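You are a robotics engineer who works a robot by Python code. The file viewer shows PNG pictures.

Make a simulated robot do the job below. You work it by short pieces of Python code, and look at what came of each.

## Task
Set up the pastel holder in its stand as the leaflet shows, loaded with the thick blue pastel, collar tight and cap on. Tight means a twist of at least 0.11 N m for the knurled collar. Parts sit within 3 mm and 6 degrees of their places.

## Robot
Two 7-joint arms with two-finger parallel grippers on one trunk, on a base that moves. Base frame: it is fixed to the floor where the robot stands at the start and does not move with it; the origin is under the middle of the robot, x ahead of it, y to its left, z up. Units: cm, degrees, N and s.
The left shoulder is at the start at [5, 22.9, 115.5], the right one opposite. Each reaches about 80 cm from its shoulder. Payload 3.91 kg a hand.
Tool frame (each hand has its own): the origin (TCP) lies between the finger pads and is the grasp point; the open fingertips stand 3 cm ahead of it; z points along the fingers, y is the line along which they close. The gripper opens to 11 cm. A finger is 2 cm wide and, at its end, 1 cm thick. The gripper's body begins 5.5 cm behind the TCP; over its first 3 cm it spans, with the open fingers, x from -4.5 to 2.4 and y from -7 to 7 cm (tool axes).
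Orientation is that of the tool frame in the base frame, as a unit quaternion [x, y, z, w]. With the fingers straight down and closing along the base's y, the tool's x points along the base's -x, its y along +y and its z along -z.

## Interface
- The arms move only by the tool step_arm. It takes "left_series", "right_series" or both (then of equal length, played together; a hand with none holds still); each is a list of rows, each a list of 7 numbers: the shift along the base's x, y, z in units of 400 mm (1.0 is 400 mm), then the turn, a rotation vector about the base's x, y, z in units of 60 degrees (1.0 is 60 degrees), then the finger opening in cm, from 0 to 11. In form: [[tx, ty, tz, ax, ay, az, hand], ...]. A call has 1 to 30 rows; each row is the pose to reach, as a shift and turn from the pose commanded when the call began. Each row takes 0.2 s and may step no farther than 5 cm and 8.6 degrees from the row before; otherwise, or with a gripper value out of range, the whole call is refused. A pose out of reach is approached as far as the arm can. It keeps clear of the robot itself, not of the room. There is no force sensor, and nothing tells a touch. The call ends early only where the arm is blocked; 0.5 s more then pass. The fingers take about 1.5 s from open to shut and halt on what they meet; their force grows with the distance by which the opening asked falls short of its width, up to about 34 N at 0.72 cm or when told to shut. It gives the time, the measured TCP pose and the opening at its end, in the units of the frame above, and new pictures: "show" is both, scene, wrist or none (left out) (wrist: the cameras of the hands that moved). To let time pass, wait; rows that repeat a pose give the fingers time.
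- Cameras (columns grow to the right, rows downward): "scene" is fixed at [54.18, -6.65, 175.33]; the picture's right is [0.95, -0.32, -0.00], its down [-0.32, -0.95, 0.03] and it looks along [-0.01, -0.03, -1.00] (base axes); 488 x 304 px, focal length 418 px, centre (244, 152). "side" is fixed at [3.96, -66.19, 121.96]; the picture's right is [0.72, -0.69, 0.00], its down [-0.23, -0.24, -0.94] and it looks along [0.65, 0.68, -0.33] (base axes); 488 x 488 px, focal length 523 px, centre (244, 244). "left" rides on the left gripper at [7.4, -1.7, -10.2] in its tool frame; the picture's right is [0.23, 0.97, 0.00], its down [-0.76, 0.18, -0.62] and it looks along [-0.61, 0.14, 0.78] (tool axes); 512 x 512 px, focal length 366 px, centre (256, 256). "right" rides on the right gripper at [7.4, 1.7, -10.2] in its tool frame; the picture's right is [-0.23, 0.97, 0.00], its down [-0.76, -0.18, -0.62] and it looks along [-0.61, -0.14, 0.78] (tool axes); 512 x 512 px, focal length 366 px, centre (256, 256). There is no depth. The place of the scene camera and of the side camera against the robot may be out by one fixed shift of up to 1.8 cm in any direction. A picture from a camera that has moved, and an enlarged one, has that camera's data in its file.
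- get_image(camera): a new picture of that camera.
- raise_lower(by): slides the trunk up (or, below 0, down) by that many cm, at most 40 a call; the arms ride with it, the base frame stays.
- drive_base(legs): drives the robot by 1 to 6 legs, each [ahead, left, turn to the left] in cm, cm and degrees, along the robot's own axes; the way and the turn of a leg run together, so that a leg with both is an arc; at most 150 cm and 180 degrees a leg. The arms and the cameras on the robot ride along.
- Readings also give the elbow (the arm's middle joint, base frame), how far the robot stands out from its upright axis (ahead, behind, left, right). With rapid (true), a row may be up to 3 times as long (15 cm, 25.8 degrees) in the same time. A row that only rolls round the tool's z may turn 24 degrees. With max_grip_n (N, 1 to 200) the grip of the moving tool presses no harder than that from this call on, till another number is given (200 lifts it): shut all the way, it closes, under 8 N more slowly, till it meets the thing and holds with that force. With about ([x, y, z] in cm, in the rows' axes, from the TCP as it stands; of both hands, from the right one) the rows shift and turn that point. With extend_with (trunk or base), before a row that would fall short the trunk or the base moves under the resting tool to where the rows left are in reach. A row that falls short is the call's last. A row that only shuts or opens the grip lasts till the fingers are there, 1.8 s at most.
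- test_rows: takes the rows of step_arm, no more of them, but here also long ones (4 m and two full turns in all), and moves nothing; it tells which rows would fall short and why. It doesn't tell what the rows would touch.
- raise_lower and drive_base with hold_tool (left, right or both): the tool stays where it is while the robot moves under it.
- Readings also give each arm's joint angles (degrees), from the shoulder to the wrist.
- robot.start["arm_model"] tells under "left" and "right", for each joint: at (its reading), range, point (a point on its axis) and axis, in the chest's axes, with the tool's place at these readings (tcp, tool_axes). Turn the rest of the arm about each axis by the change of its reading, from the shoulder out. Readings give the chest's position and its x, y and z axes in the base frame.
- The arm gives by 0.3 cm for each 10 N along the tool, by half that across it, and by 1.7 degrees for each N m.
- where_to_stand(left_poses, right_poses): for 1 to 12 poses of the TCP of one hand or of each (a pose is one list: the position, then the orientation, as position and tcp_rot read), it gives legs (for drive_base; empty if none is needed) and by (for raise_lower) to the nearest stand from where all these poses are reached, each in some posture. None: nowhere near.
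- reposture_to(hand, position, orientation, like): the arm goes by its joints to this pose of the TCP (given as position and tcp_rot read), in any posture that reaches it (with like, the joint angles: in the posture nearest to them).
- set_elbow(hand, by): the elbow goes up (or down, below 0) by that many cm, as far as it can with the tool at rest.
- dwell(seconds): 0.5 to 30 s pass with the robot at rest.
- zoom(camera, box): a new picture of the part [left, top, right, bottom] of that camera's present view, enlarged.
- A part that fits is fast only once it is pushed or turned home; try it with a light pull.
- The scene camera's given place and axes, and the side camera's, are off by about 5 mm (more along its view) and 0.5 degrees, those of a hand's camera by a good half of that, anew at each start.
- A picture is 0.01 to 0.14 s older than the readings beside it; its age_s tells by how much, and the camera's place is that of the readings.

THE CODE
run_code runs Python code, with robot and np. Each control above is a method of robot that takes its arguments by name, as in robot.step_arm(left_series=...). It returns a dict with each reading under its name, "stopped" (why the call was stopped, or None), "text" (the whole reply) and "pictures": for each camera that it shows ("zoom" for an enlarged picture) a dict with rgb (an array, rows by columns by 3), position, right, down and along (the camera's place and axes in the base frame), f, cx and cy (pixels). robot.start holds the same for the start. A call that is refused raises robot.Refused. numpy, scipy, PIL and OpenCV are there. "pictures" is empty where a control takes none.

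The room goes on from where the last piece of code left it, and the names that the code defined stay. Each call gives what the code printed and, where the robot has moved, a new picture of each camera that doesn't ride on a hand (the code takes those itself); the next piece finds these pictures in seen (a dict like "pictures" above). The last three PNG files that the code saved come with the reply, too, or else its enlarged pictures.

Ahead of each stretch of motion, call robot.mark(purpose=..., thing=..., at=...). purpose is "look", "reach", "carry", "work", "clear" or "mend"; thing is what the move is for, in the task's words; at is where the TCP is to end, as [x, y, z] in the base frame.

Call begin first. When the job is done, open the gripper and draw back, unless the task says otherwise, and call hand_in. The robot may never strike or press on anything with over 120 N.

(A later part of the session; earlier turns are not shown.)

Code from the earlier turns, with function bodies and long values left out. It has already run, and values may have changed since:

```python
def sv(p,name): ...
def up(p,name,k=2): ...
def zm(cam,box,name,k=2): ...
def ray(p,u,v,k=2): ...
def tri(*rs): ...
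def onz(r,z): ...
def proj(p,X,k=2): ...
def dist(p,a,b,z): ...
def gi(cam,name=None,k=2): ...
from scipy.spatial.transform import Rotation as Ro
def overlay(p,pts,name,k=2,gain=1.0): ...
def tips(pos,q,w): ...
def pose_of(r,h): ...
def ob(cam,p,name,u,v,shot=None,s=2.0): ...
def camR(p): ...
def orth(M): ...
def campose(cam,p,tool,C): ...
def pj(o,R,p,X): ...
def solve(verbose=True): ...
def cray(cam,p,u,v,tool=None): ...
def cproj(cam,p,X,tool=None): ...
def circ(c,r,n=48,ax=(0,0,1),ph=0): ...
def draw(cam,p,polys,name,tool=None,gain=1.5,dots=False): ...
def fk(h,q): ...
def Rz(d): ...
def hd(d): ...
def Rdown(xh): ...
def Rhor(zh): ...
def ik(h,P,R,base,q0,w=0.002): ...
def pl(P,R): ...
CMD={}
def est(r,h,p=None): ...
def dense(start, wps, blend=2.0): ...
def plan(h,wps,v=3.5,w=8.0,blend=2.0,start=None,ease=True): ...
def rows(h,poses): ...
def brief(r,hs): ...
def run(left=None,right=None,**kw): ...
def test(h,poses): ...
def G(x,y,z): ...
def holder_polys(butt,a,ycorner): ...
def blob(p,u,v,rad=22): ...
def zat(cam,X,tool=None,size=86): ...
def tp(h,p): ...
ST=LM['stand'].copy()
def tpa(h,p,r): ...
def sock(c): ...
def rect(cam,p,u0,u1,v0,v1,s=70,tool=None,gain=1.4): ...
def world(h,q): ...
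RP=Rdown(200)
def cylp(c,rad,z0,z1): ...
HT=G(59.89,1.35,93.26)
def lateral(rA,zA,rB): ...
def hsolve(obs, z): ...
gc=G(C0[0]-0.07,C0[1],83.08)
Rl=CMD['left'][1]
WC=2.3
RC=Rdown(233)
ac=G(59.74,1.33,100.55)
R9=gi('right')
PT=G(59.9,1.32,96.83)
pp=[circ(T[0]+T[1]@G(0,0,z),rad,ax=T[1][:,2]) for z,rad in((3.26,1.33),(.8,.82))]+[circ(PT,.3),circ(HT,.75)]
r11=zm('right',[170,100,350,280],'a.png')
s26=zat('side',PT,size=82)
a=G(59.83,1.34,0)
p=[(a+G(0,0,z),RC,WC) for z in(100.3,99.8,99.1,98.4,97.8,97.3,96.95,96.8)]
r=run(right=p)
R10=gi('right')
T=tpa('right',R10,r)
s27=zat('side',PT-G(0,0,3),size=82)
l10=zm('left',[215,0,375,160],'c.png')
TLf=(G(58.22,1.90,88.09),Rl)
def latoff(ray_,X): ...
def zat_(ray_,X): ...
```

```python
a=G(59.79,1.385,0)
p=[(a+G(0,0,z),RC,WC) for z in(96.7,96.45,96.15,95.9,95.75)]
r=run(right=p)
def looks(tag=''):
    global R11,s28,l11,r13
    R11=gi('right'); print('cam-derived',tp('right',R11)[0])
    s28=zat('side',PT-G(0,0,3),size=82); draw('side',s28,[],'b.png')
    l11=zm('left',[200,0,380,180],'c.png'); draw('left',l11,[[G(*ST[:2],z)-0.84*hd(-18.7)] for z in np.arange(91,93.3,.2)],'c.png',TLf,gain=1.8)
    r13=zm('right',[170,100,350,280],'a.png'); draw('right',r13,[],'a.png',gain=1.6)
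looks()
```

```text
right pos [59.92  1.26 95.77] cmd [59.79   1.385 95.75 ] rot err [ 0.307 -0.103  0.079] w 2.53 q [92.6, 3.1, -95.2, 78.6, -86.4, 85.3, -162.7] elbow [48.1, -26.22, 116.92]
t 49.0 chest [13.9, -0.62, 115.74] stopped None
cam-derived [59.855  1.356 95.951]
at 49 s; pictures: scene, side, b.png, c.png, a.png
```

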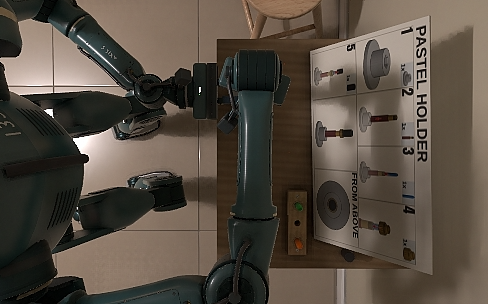

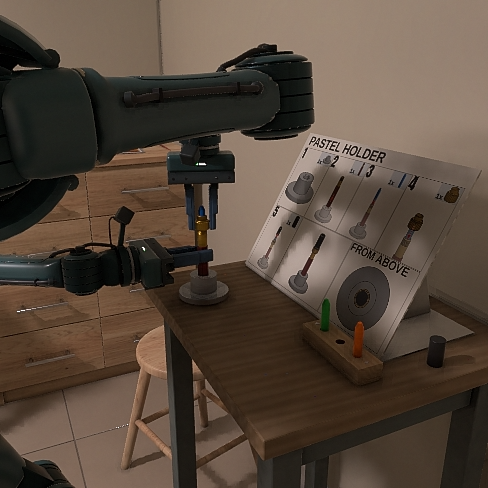

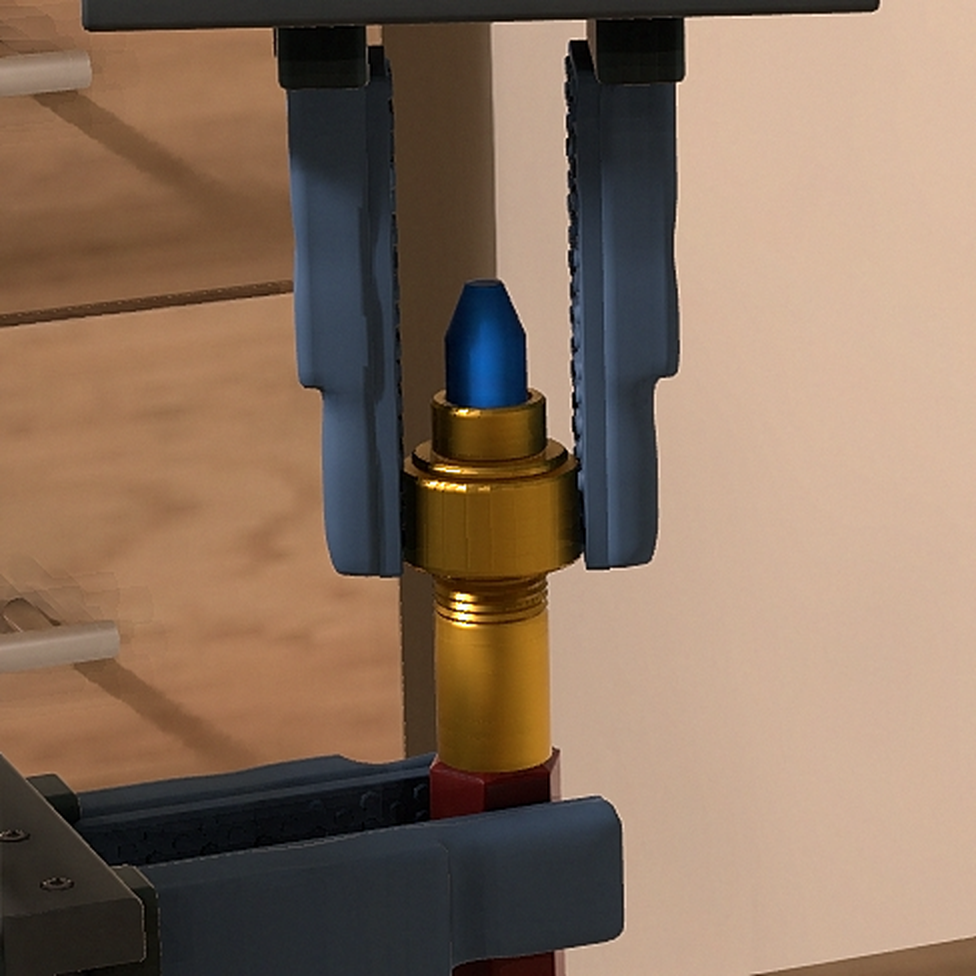

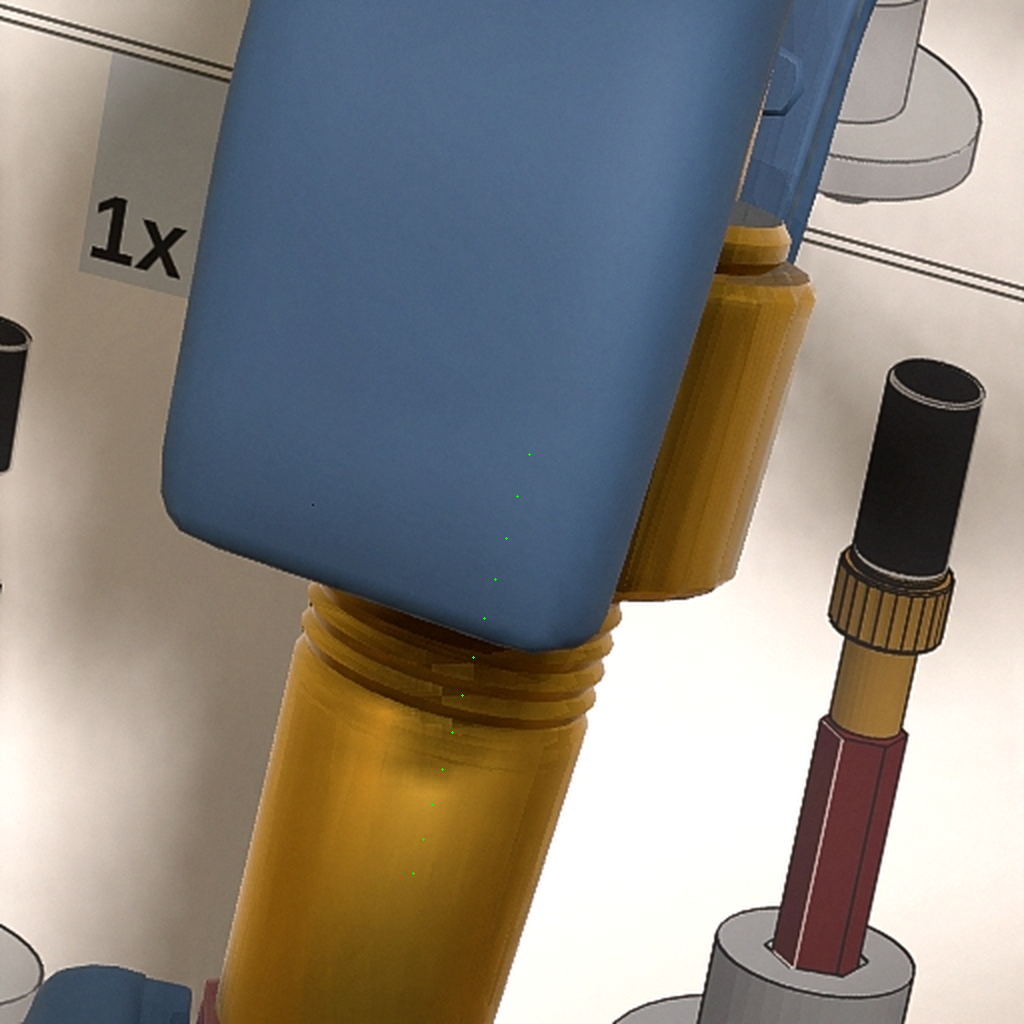

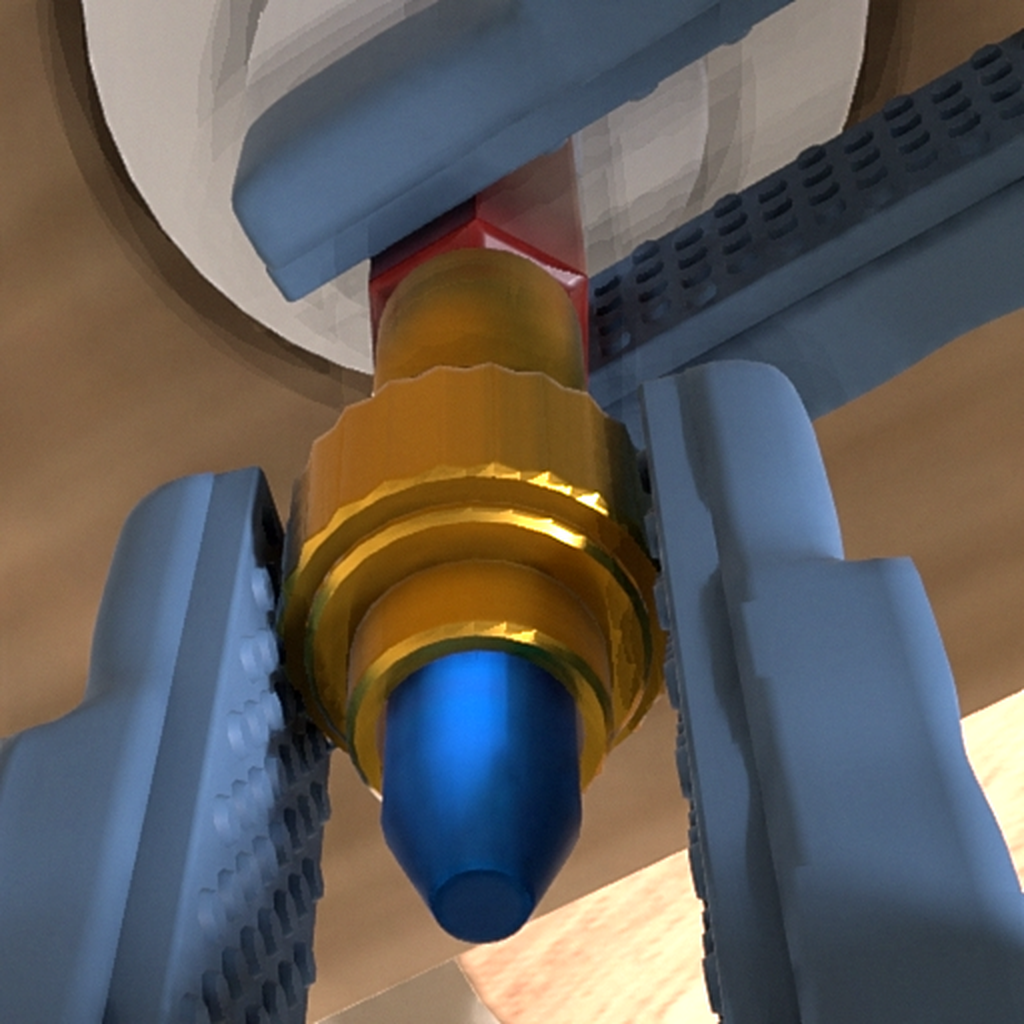

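```python
def roll(h,total,w,dz=0,step=22):
    P,R,_=CMD[h]; n=int(np.ceil(abs(total)/step+0.9)); st=np.array([.5]+[1]*(n-2)+[.6]); ss=np.cumsum(st)/st.sum()
    return [(P+G(0,0,dz*s),Rz(total*s)@R,w) for s in ss]
p=roll('right',-180,WC,step=18); print(len(p)); test('right',p)
robot.mark(purpose='work',thing='knurled collar',at=list(map(float,CMD['right'][0])))
r=run(right=p); print(r['text'].split('trunk')[0][-200:])
looks()
```

```text
11
every row is in reach
right pos [59.89  1.27 95.74] cmd [59.79   1.385 95.75 ] rot err [0.051 0.154 0.13 ] w 2.47 q [96.3, 2.5, -99.7, 78.6, -81.8, 82.1, 16.8] elbow [47.71, -25.96, 118.61]
t 51.6 chest [13.91, -0.53, 115.47] stopped None
-0.001, -0.001]
right_width: 2.47
right_joint angles: [96.3, 2.5, -99.7, 78.6, -81.8, 82.1, 16.8]
right_elbow: [47.71, -25.96, 118.61]
right joints allow a turn about the tool's z of: [160.0, -190.0]

cam-derived [59.707  1.354 95.881]
at 52 s; pictures: scene, side, b.png, c.png, a.png
```

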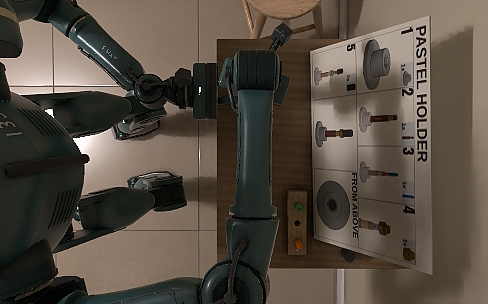

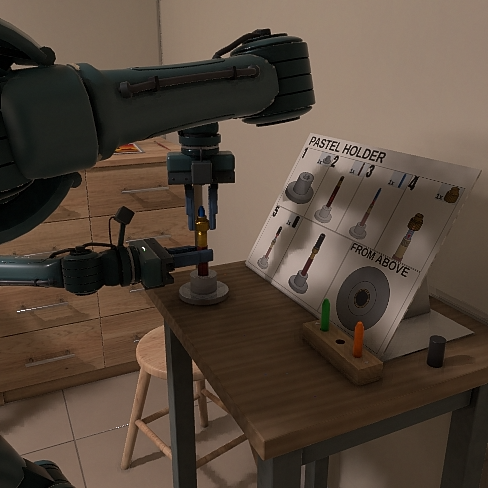

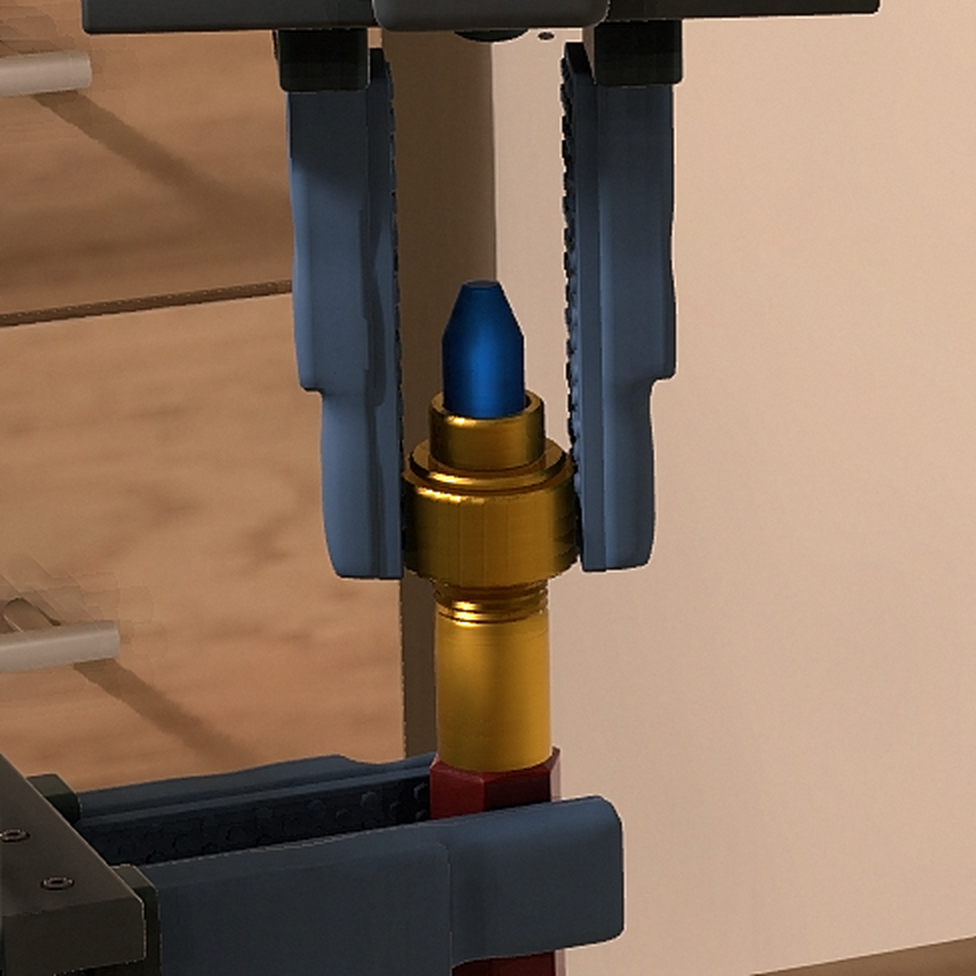

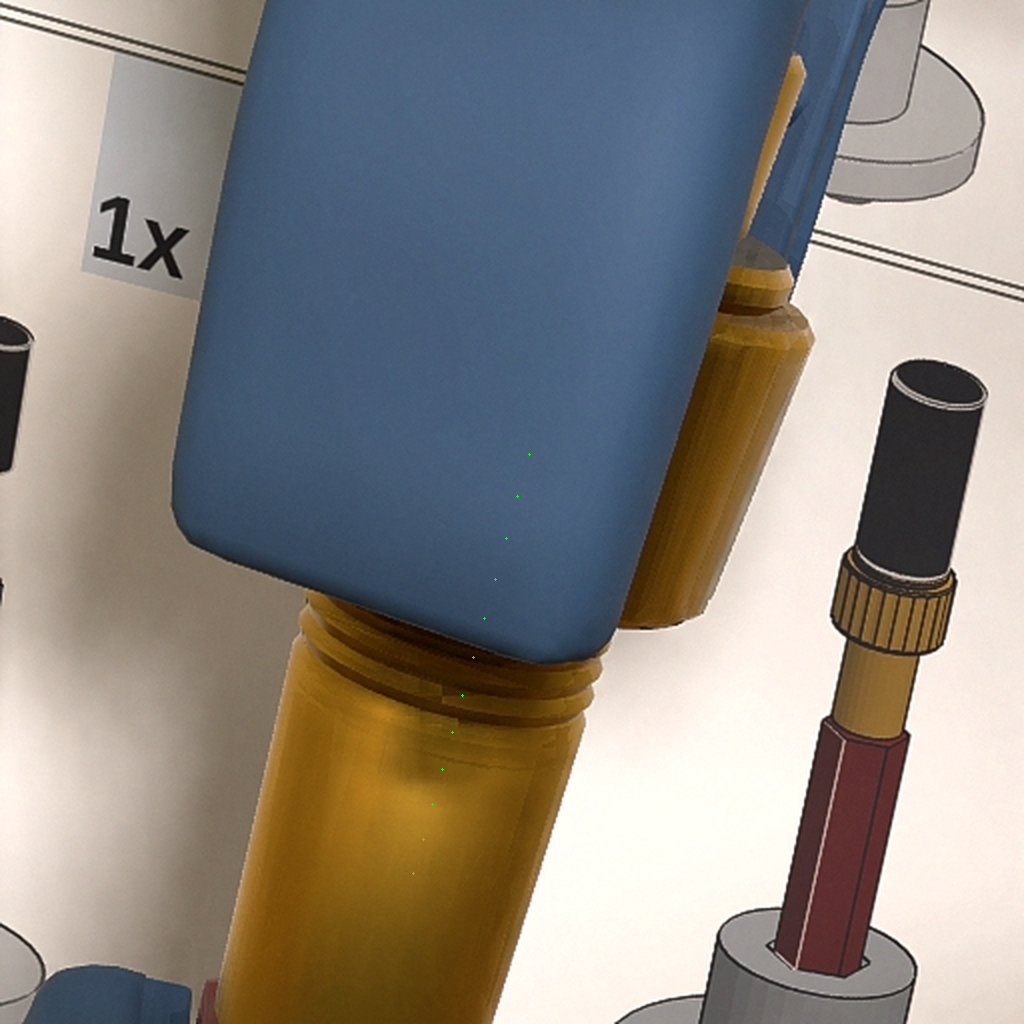

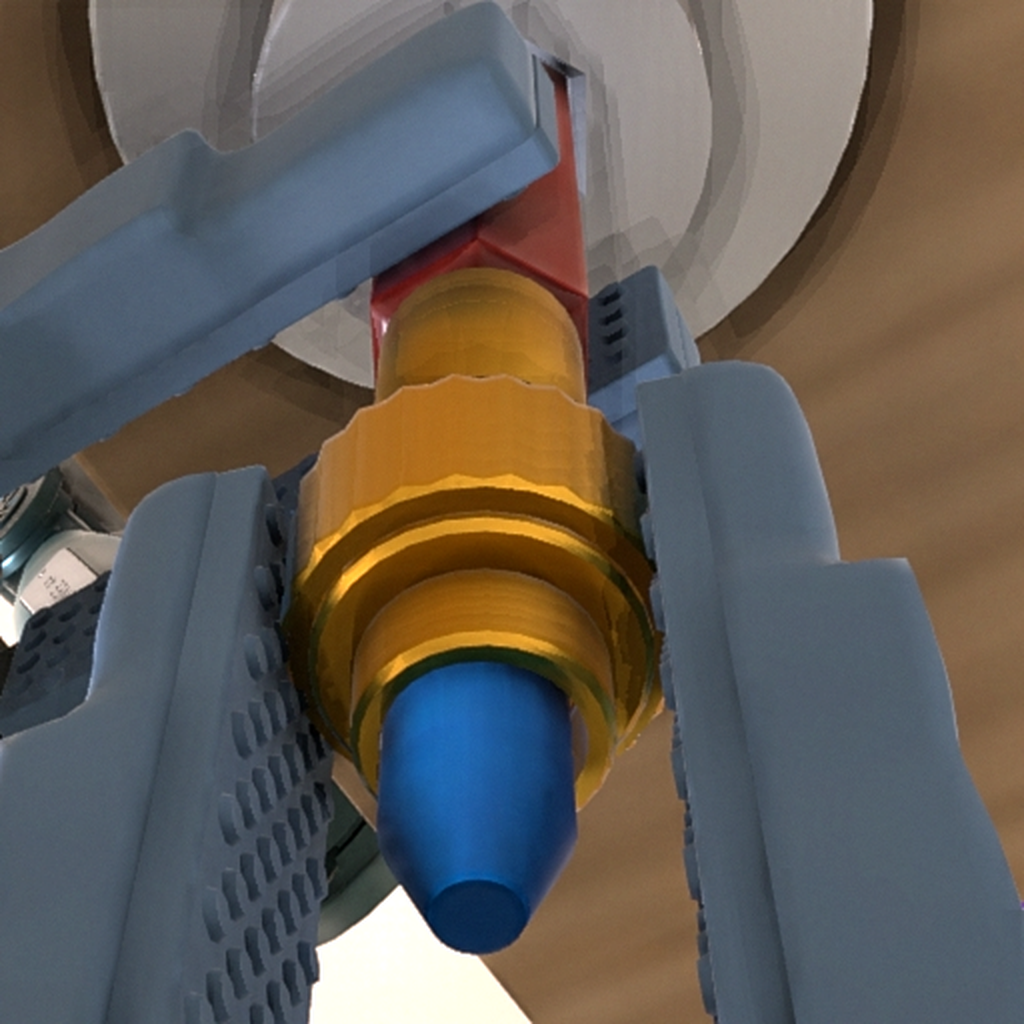

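```python
for n,uv in dict(before1=(733,578),before2=(815,297),now1=(706,613),now2=(815,337),hR1=(586,718),hR2=(496,1020),hL=(293,648)).items():
    rr=cray('left',l11,*uv,TLf); print(n,round(latoff(rr,ST),3),round(zat_(rr,ST),2))
T=tpa('right',R11,r)
def collar_polys(c,ax):
    ax=np.array(ax,float); ax/=np.linalg.norm(ax)
    return [circ(c,1.325,ax=ax),circ(c+1.33*ax,1.325,ax=ax),circ(c+2.42*ax,.78,ax=ax)]
s29=zat('side',G(*ST[:2],94.2),size=50)
draw('side',s29,collar_polys(G(*ST[:2],92.6),(0,0,1)),'a.png',dots=True,gain=2.2)
draw('right',r13,collar_polys(G(*ST[:2],92.6),(0,0,1)),'b.png',(G(59.82,1.34,95.78),T[1]),dots=True)
draw('left',l11,collar_polys(G(*ST[:2],92.6),(0,0,1)),'c.png',TLf,dots=True,gain=2)
```

```text
before1 -1.346 92.76
before2 -1.277 94.1
now1 -1.27 92.56
now2 -1.341 93.94
hR1 -0.825 91.83
hR2 -0.855 89.94
hL 0.86 91.76
at 52 s; pictures: a.png, b.png, c.png
```

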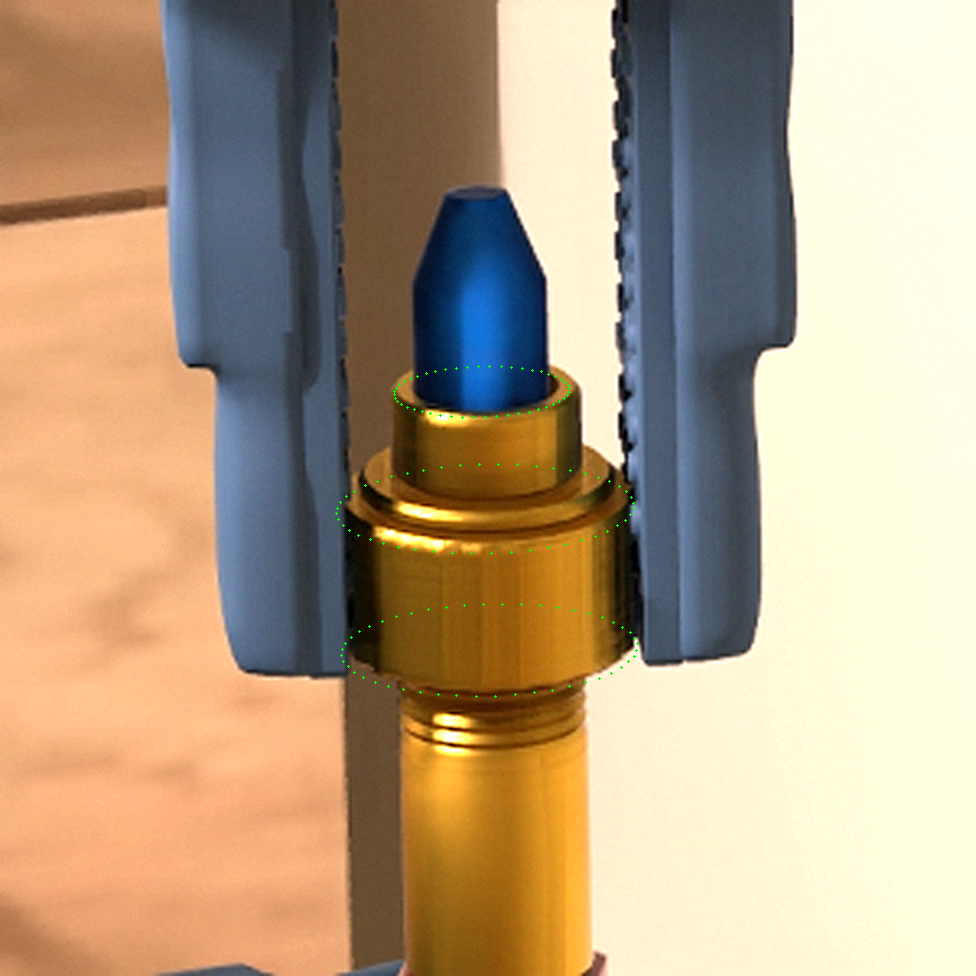

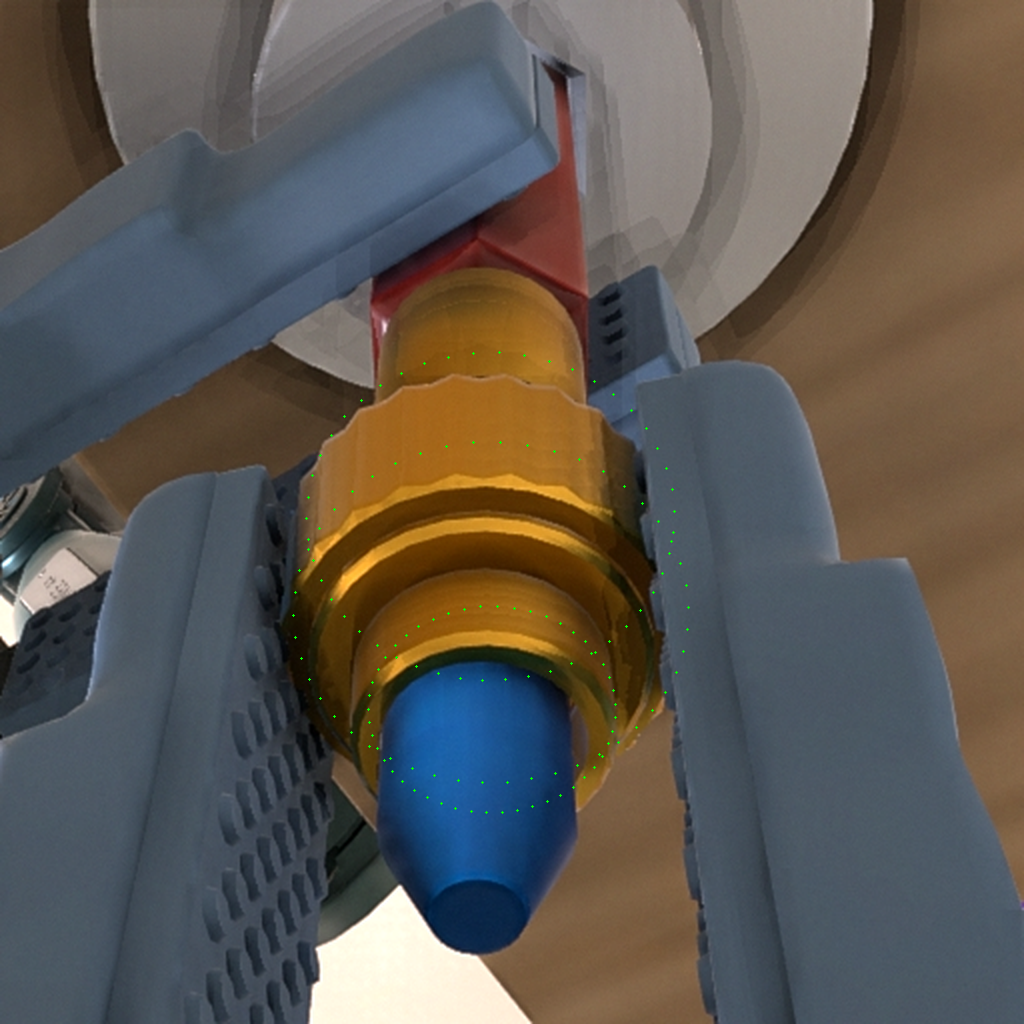

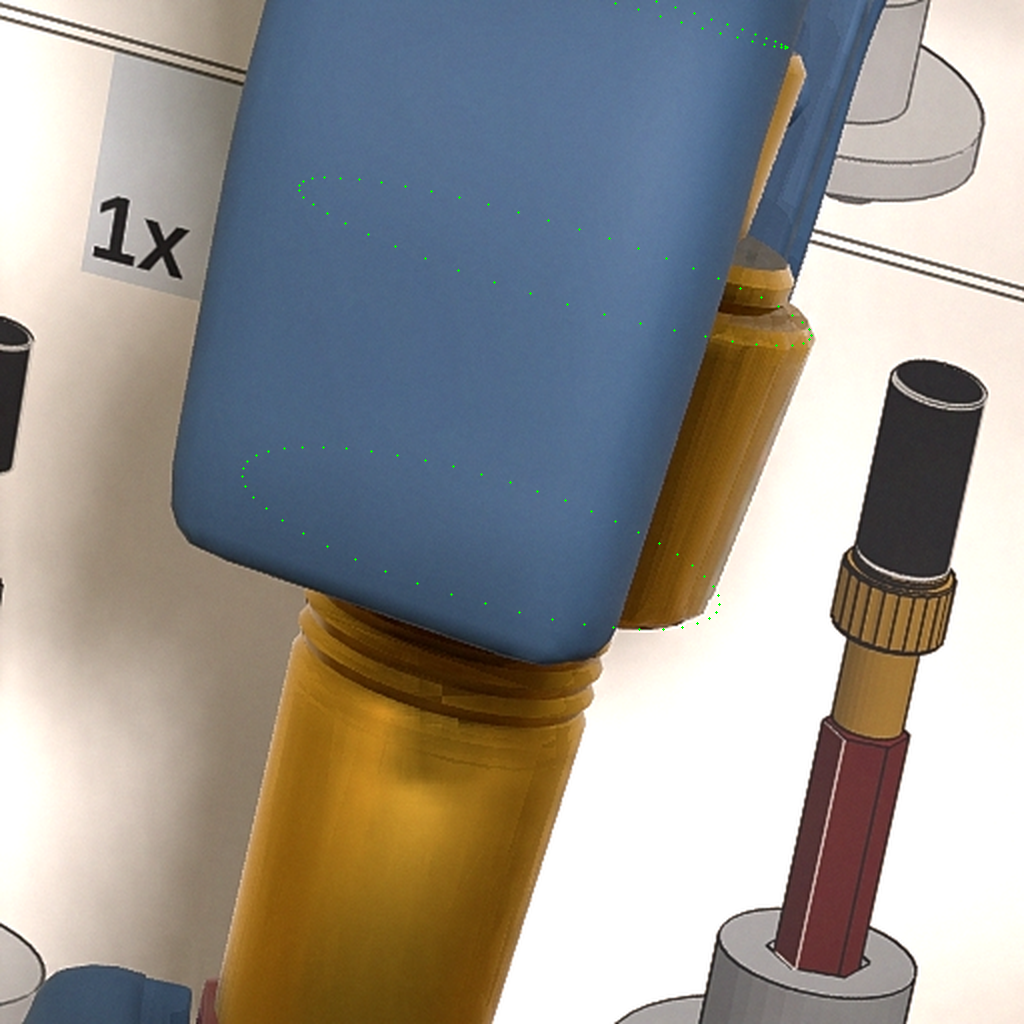

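```python
def cmeas(name='b.png',zb=None):
    global lc_,sc_
    lc_=zm('left',[200,0,380,180],'c.png'); draw('left',lc_,collar_polys(G(*ST[:2],zb),(0,0,1)) if zb else [],'c.png',TLf,gain=1.9,dots=True)
    sc_=zat('side',G(*ST[:2],94.2),size=60); draw('side',sc_,collar_polys(G(*ST[:2],zb),(0,0,1)) if zb else [],name,gain=2.2,dots=True)
p=roll('right',-150,WC,step=18)
r=run(right=p)
lA=zm('left',[200,0,380,180],'a.png'); draw('left',lA,collar_polys(G(*ST[:2],92.6),(0,0,1)),'a.png',TLf,gain=1.9,dots=True)
r=run(right=[(CMD['right'][0],CMD['right'][1],3.8)])
cmeas(zb=92.6)
```

```text
right pos [59.92  1.3  95.73] cmd [59.79   1.385 95.75 ] rot err [-0.086 -0.076  0.029] w 2.47 q [101.1, 1.3, -106.1, 78.4, -75.6, 77.2, 165.9] elbow [47.72, -25.15, 121.15]
t 53.9 chest [13.91, -0.52, 115.47] stopped None
right pos [59.76  1.36 95.77] cmd [59.79   1.385 95.75 ] rot err [-0.086 -0.076  0.029] w 3.75 q [101.1, 1.2, -106.1, 78.4, -75.6, 77.2, 165.9] elbow [47.59, -25.11, 121.19]
t 54.7 chest [13.91, -0.52, 115.47] stopped None
at 55 s; pictures: scene, side, a.png, c.png, b.png
```

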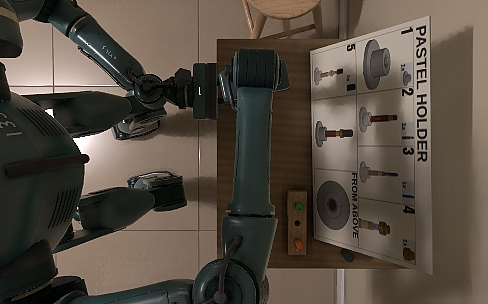

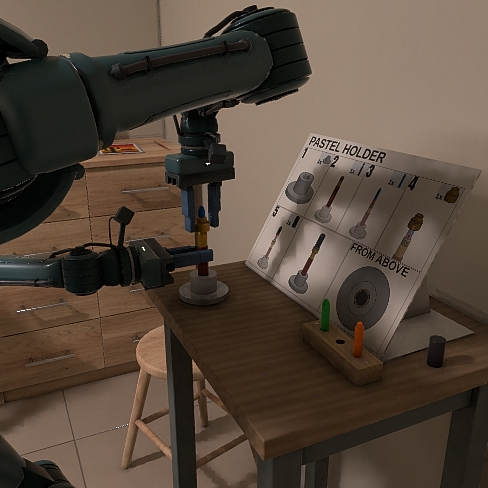

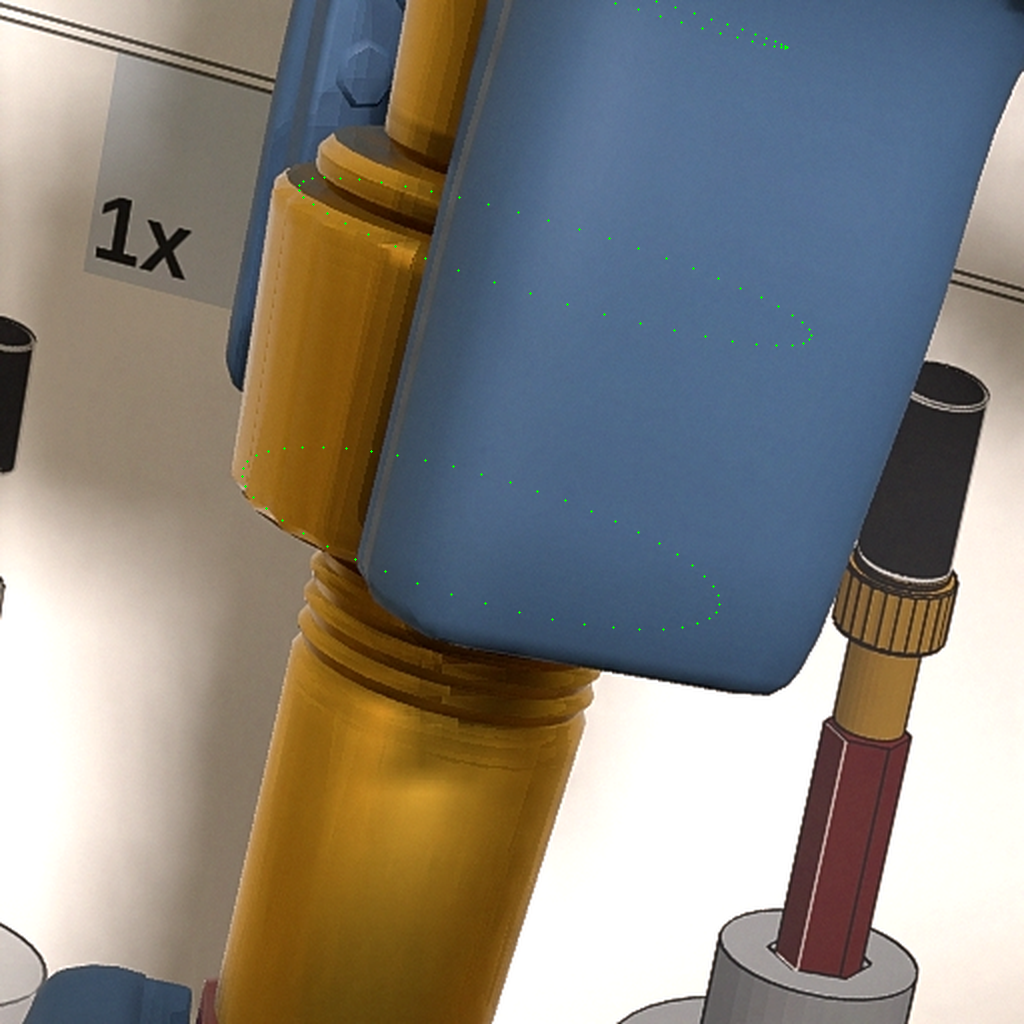

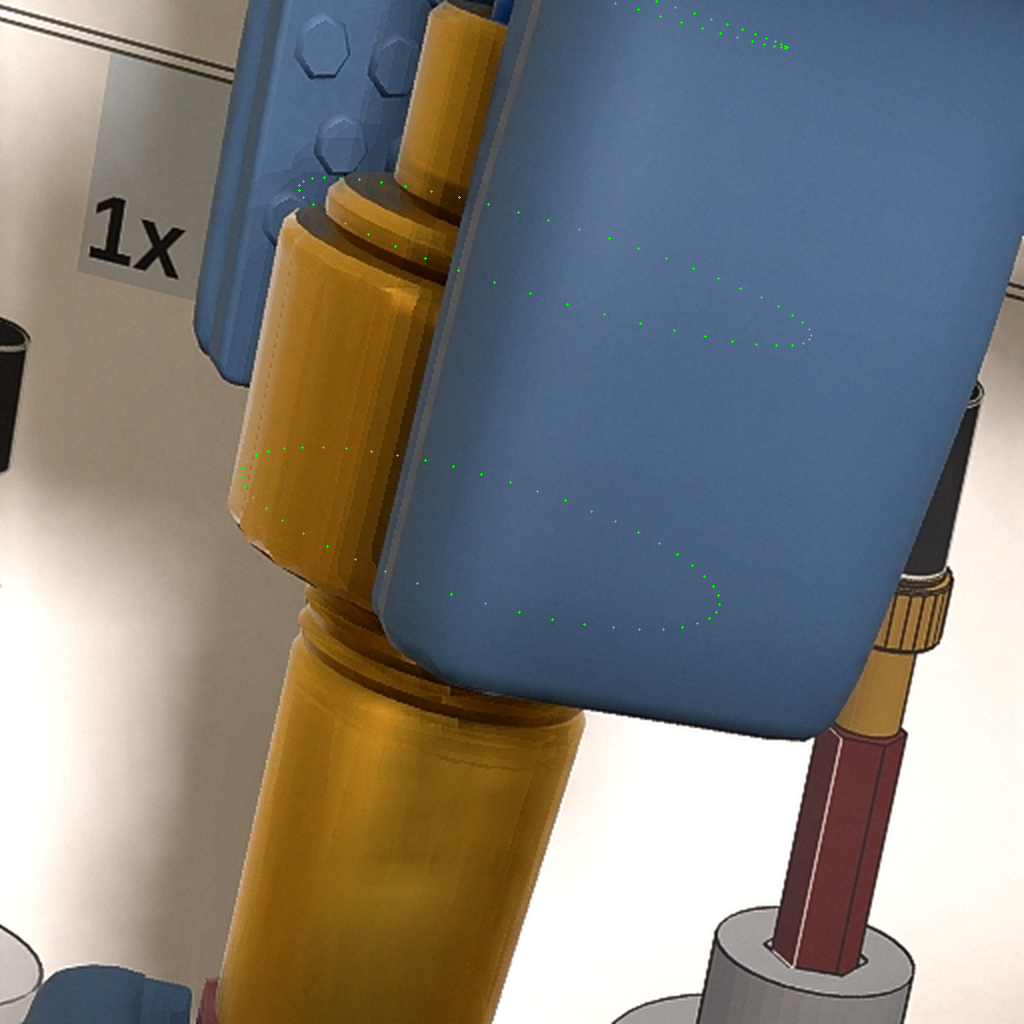

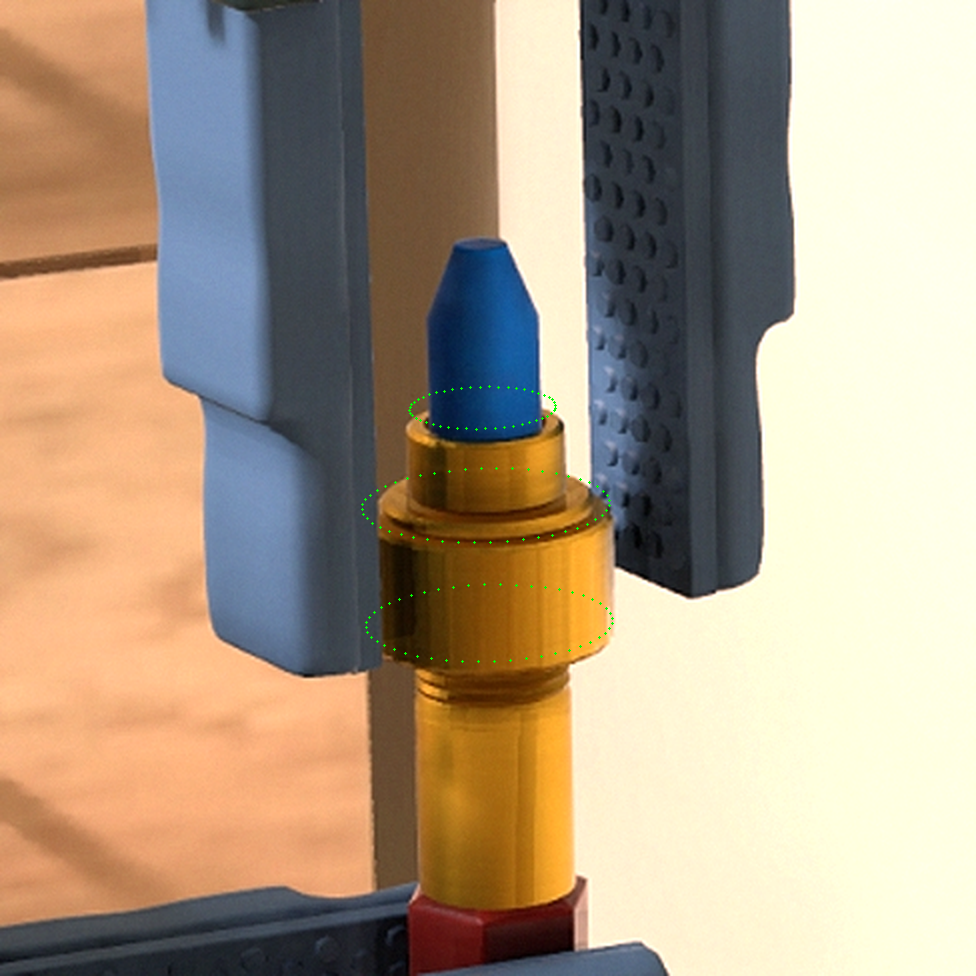

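```python
p=roll('right',330,3.8,step=23)
Rw=p[-1][1]; c1=G(59.755,1.335,95.5)
p+=[(c1,Rw,3.8),(c1,Rw,2.9),(c1,Rw,2.25),(c1,Rw,2.25)]
test('right',p)
robot.mark(purpose='work',thing='knurled collar',at=list(map(float,c1)))
r=run(right=p)
cmeas(zb=92.42)
r14=zm('right',[170,100,350,280],'a.png'); draw('right',r14,[],'a.png',gain=1.6)
```

```text
right hand would fall short: row 9, 10, 11, 12, 13, 14, 15, 16 (row 9: joint 3, 7 at its end (1 is at the shoulder); short by 0.1 cm and 141.0 degrees; another posture of the arm reaches the last pose; with extend_with the robot looks for a place from which the rows are in reach)
right pos [59.83  1.43 95.52] cmd [59.755  1.335 95.5  ] rot err [0.   0.   0.13] w 2.61 q [91.3, 2.9, -94.7, 78.5, -87.8, 85.7, -162.7] elbow [47.92, -26.13, 116.56]
t 59.4 chest [13.97, -0.51, 116.09] stopped None
at 59 s; pictures: scene, side, c.png, b.png, a.png
```

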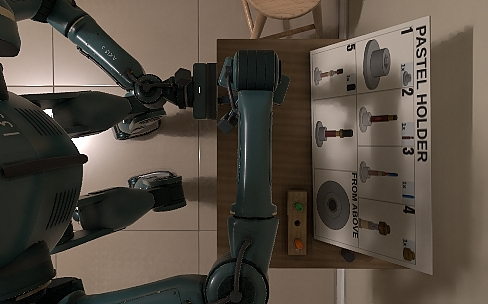

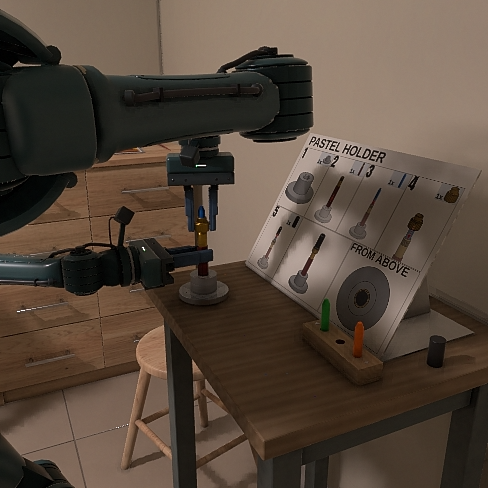

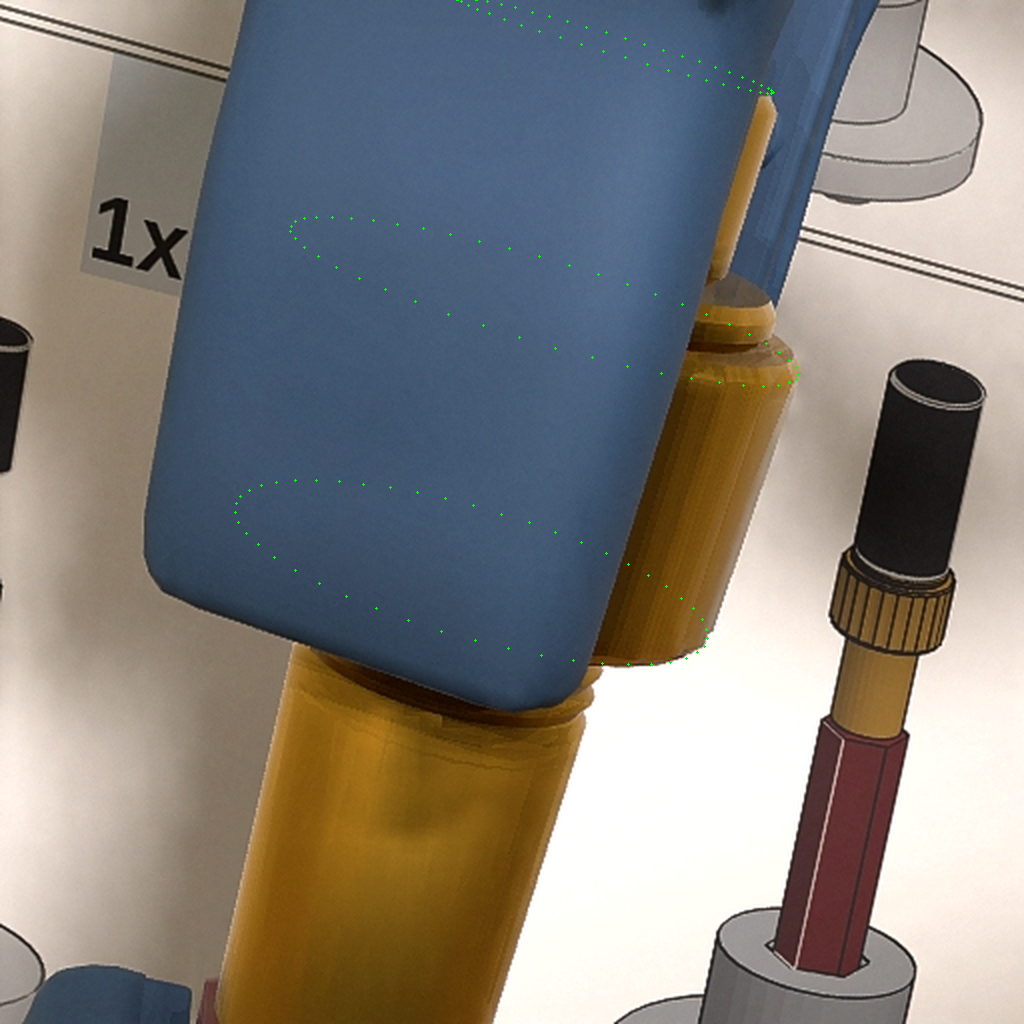

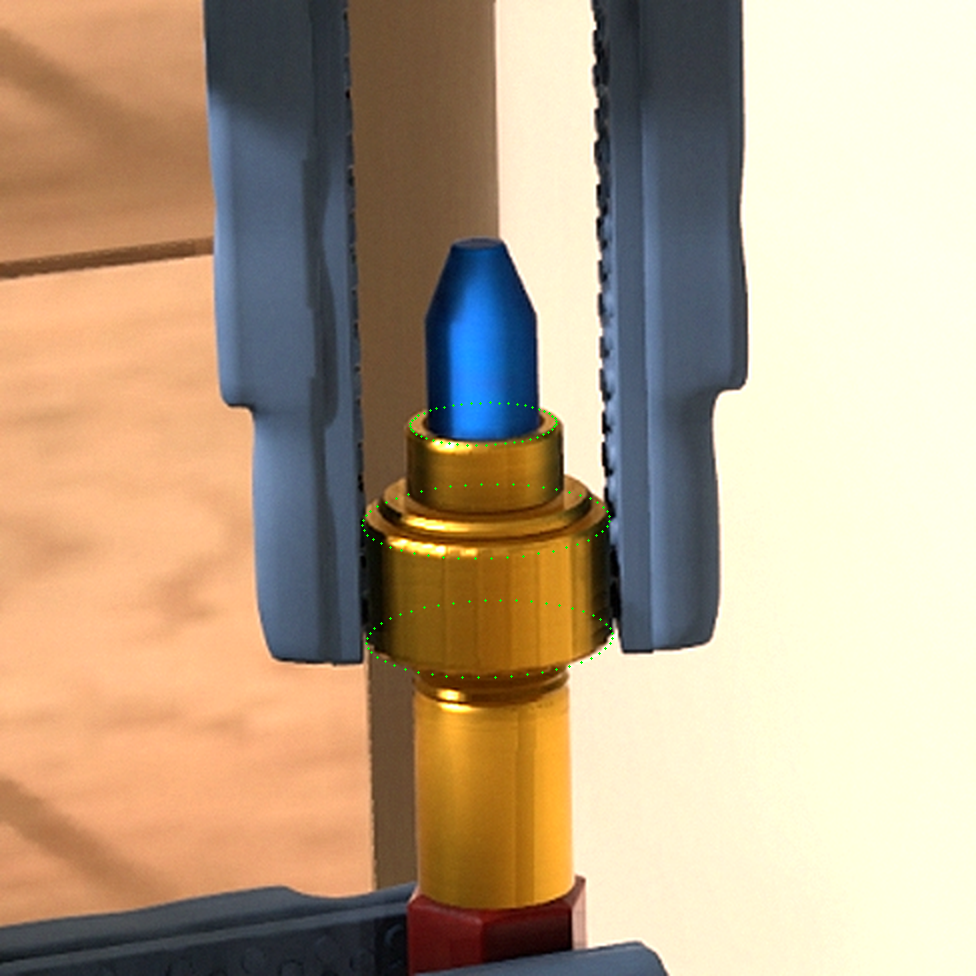

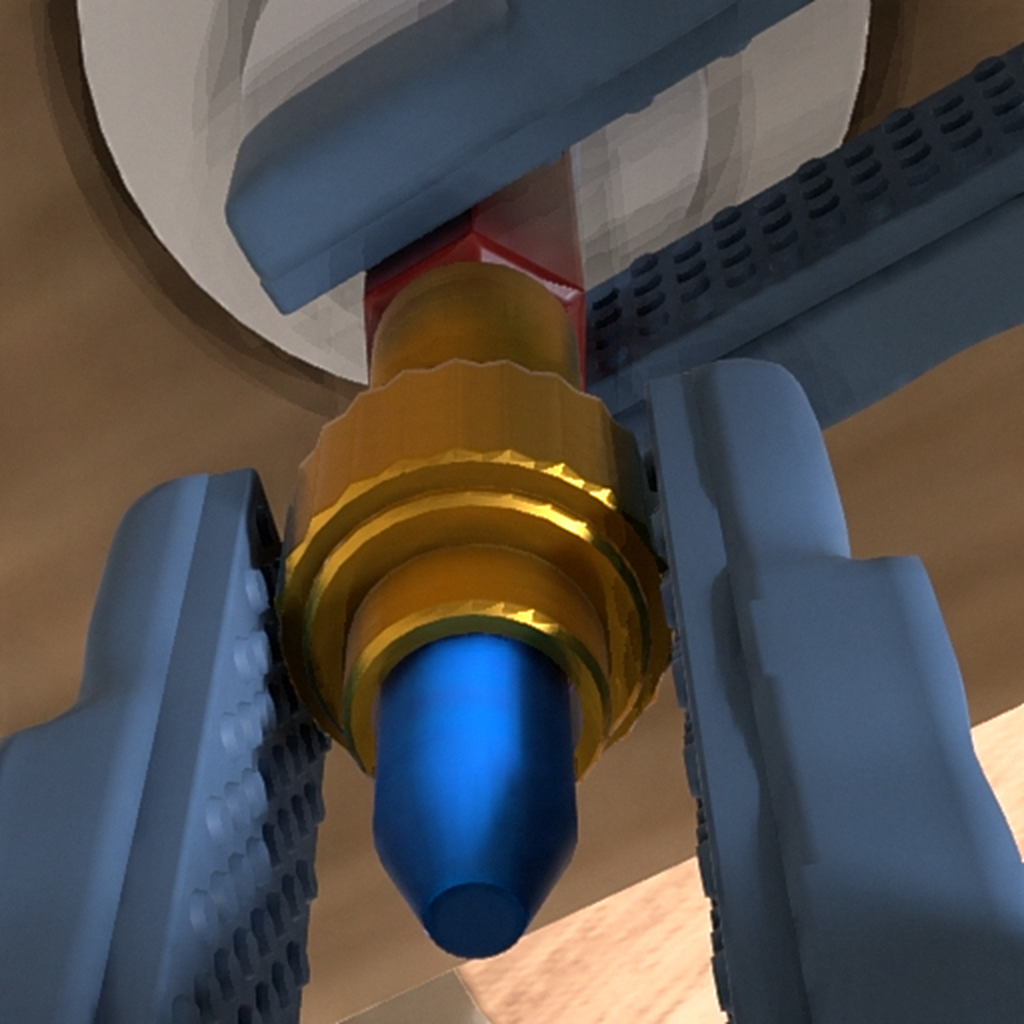

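```python
def rows(h,poses):
    P0,R0_,_=CMD[h]; out=[]; prev=np.zeros(3)
    for p,R,w in poses:
        rv=Ro.from_matrix(R@R0_.T).as_rotvec(degrees=True); n=np.linalg.norm(rv)
        ax=rv/n if n>1e-6 else (prev/np.linalg.norm(prev) if np.linalg.norm(prev)>1e-6 else np.zeros(3))
        rv=min([rv+ax*360*k for k in(-1,0,1)],key=lambda v:np.linalg.norm(v-prev)); prev=rv
        out.append([*map(float,(p-P0)/40),*map(float,rv/60),float(np.clip(w,0,11))])
    return out
WC=2.25
c2=c1-G(0,0,0.15)
p=[(c2,Rw,WC)]+[(c2,R,WC) for P,R,w in roll('right',-180,WC,step=18)]
r=run(right=p)
cmeas(zb=92.42)
r14=zm('right',[170,100,350,280],'a.png'); draw('right',r14,[],'a.png',gain=1.6)
```

```text
right pos [59.79  1.2  95.35] cmd [59.755  1.335 95.35 ] rot err [ 0.051  0.154 -0.126] w 2.56 q [95.0, 2.6, -99.0, 78.5, -83.3, 82.6, 17.1] elbow [47.9, -26.17, 118.31]
t 62.2 chest [13.97, -0.7, 115.62] stopped None
at 62 s; pictures: scene, side, c.png, b.png, a.png
```

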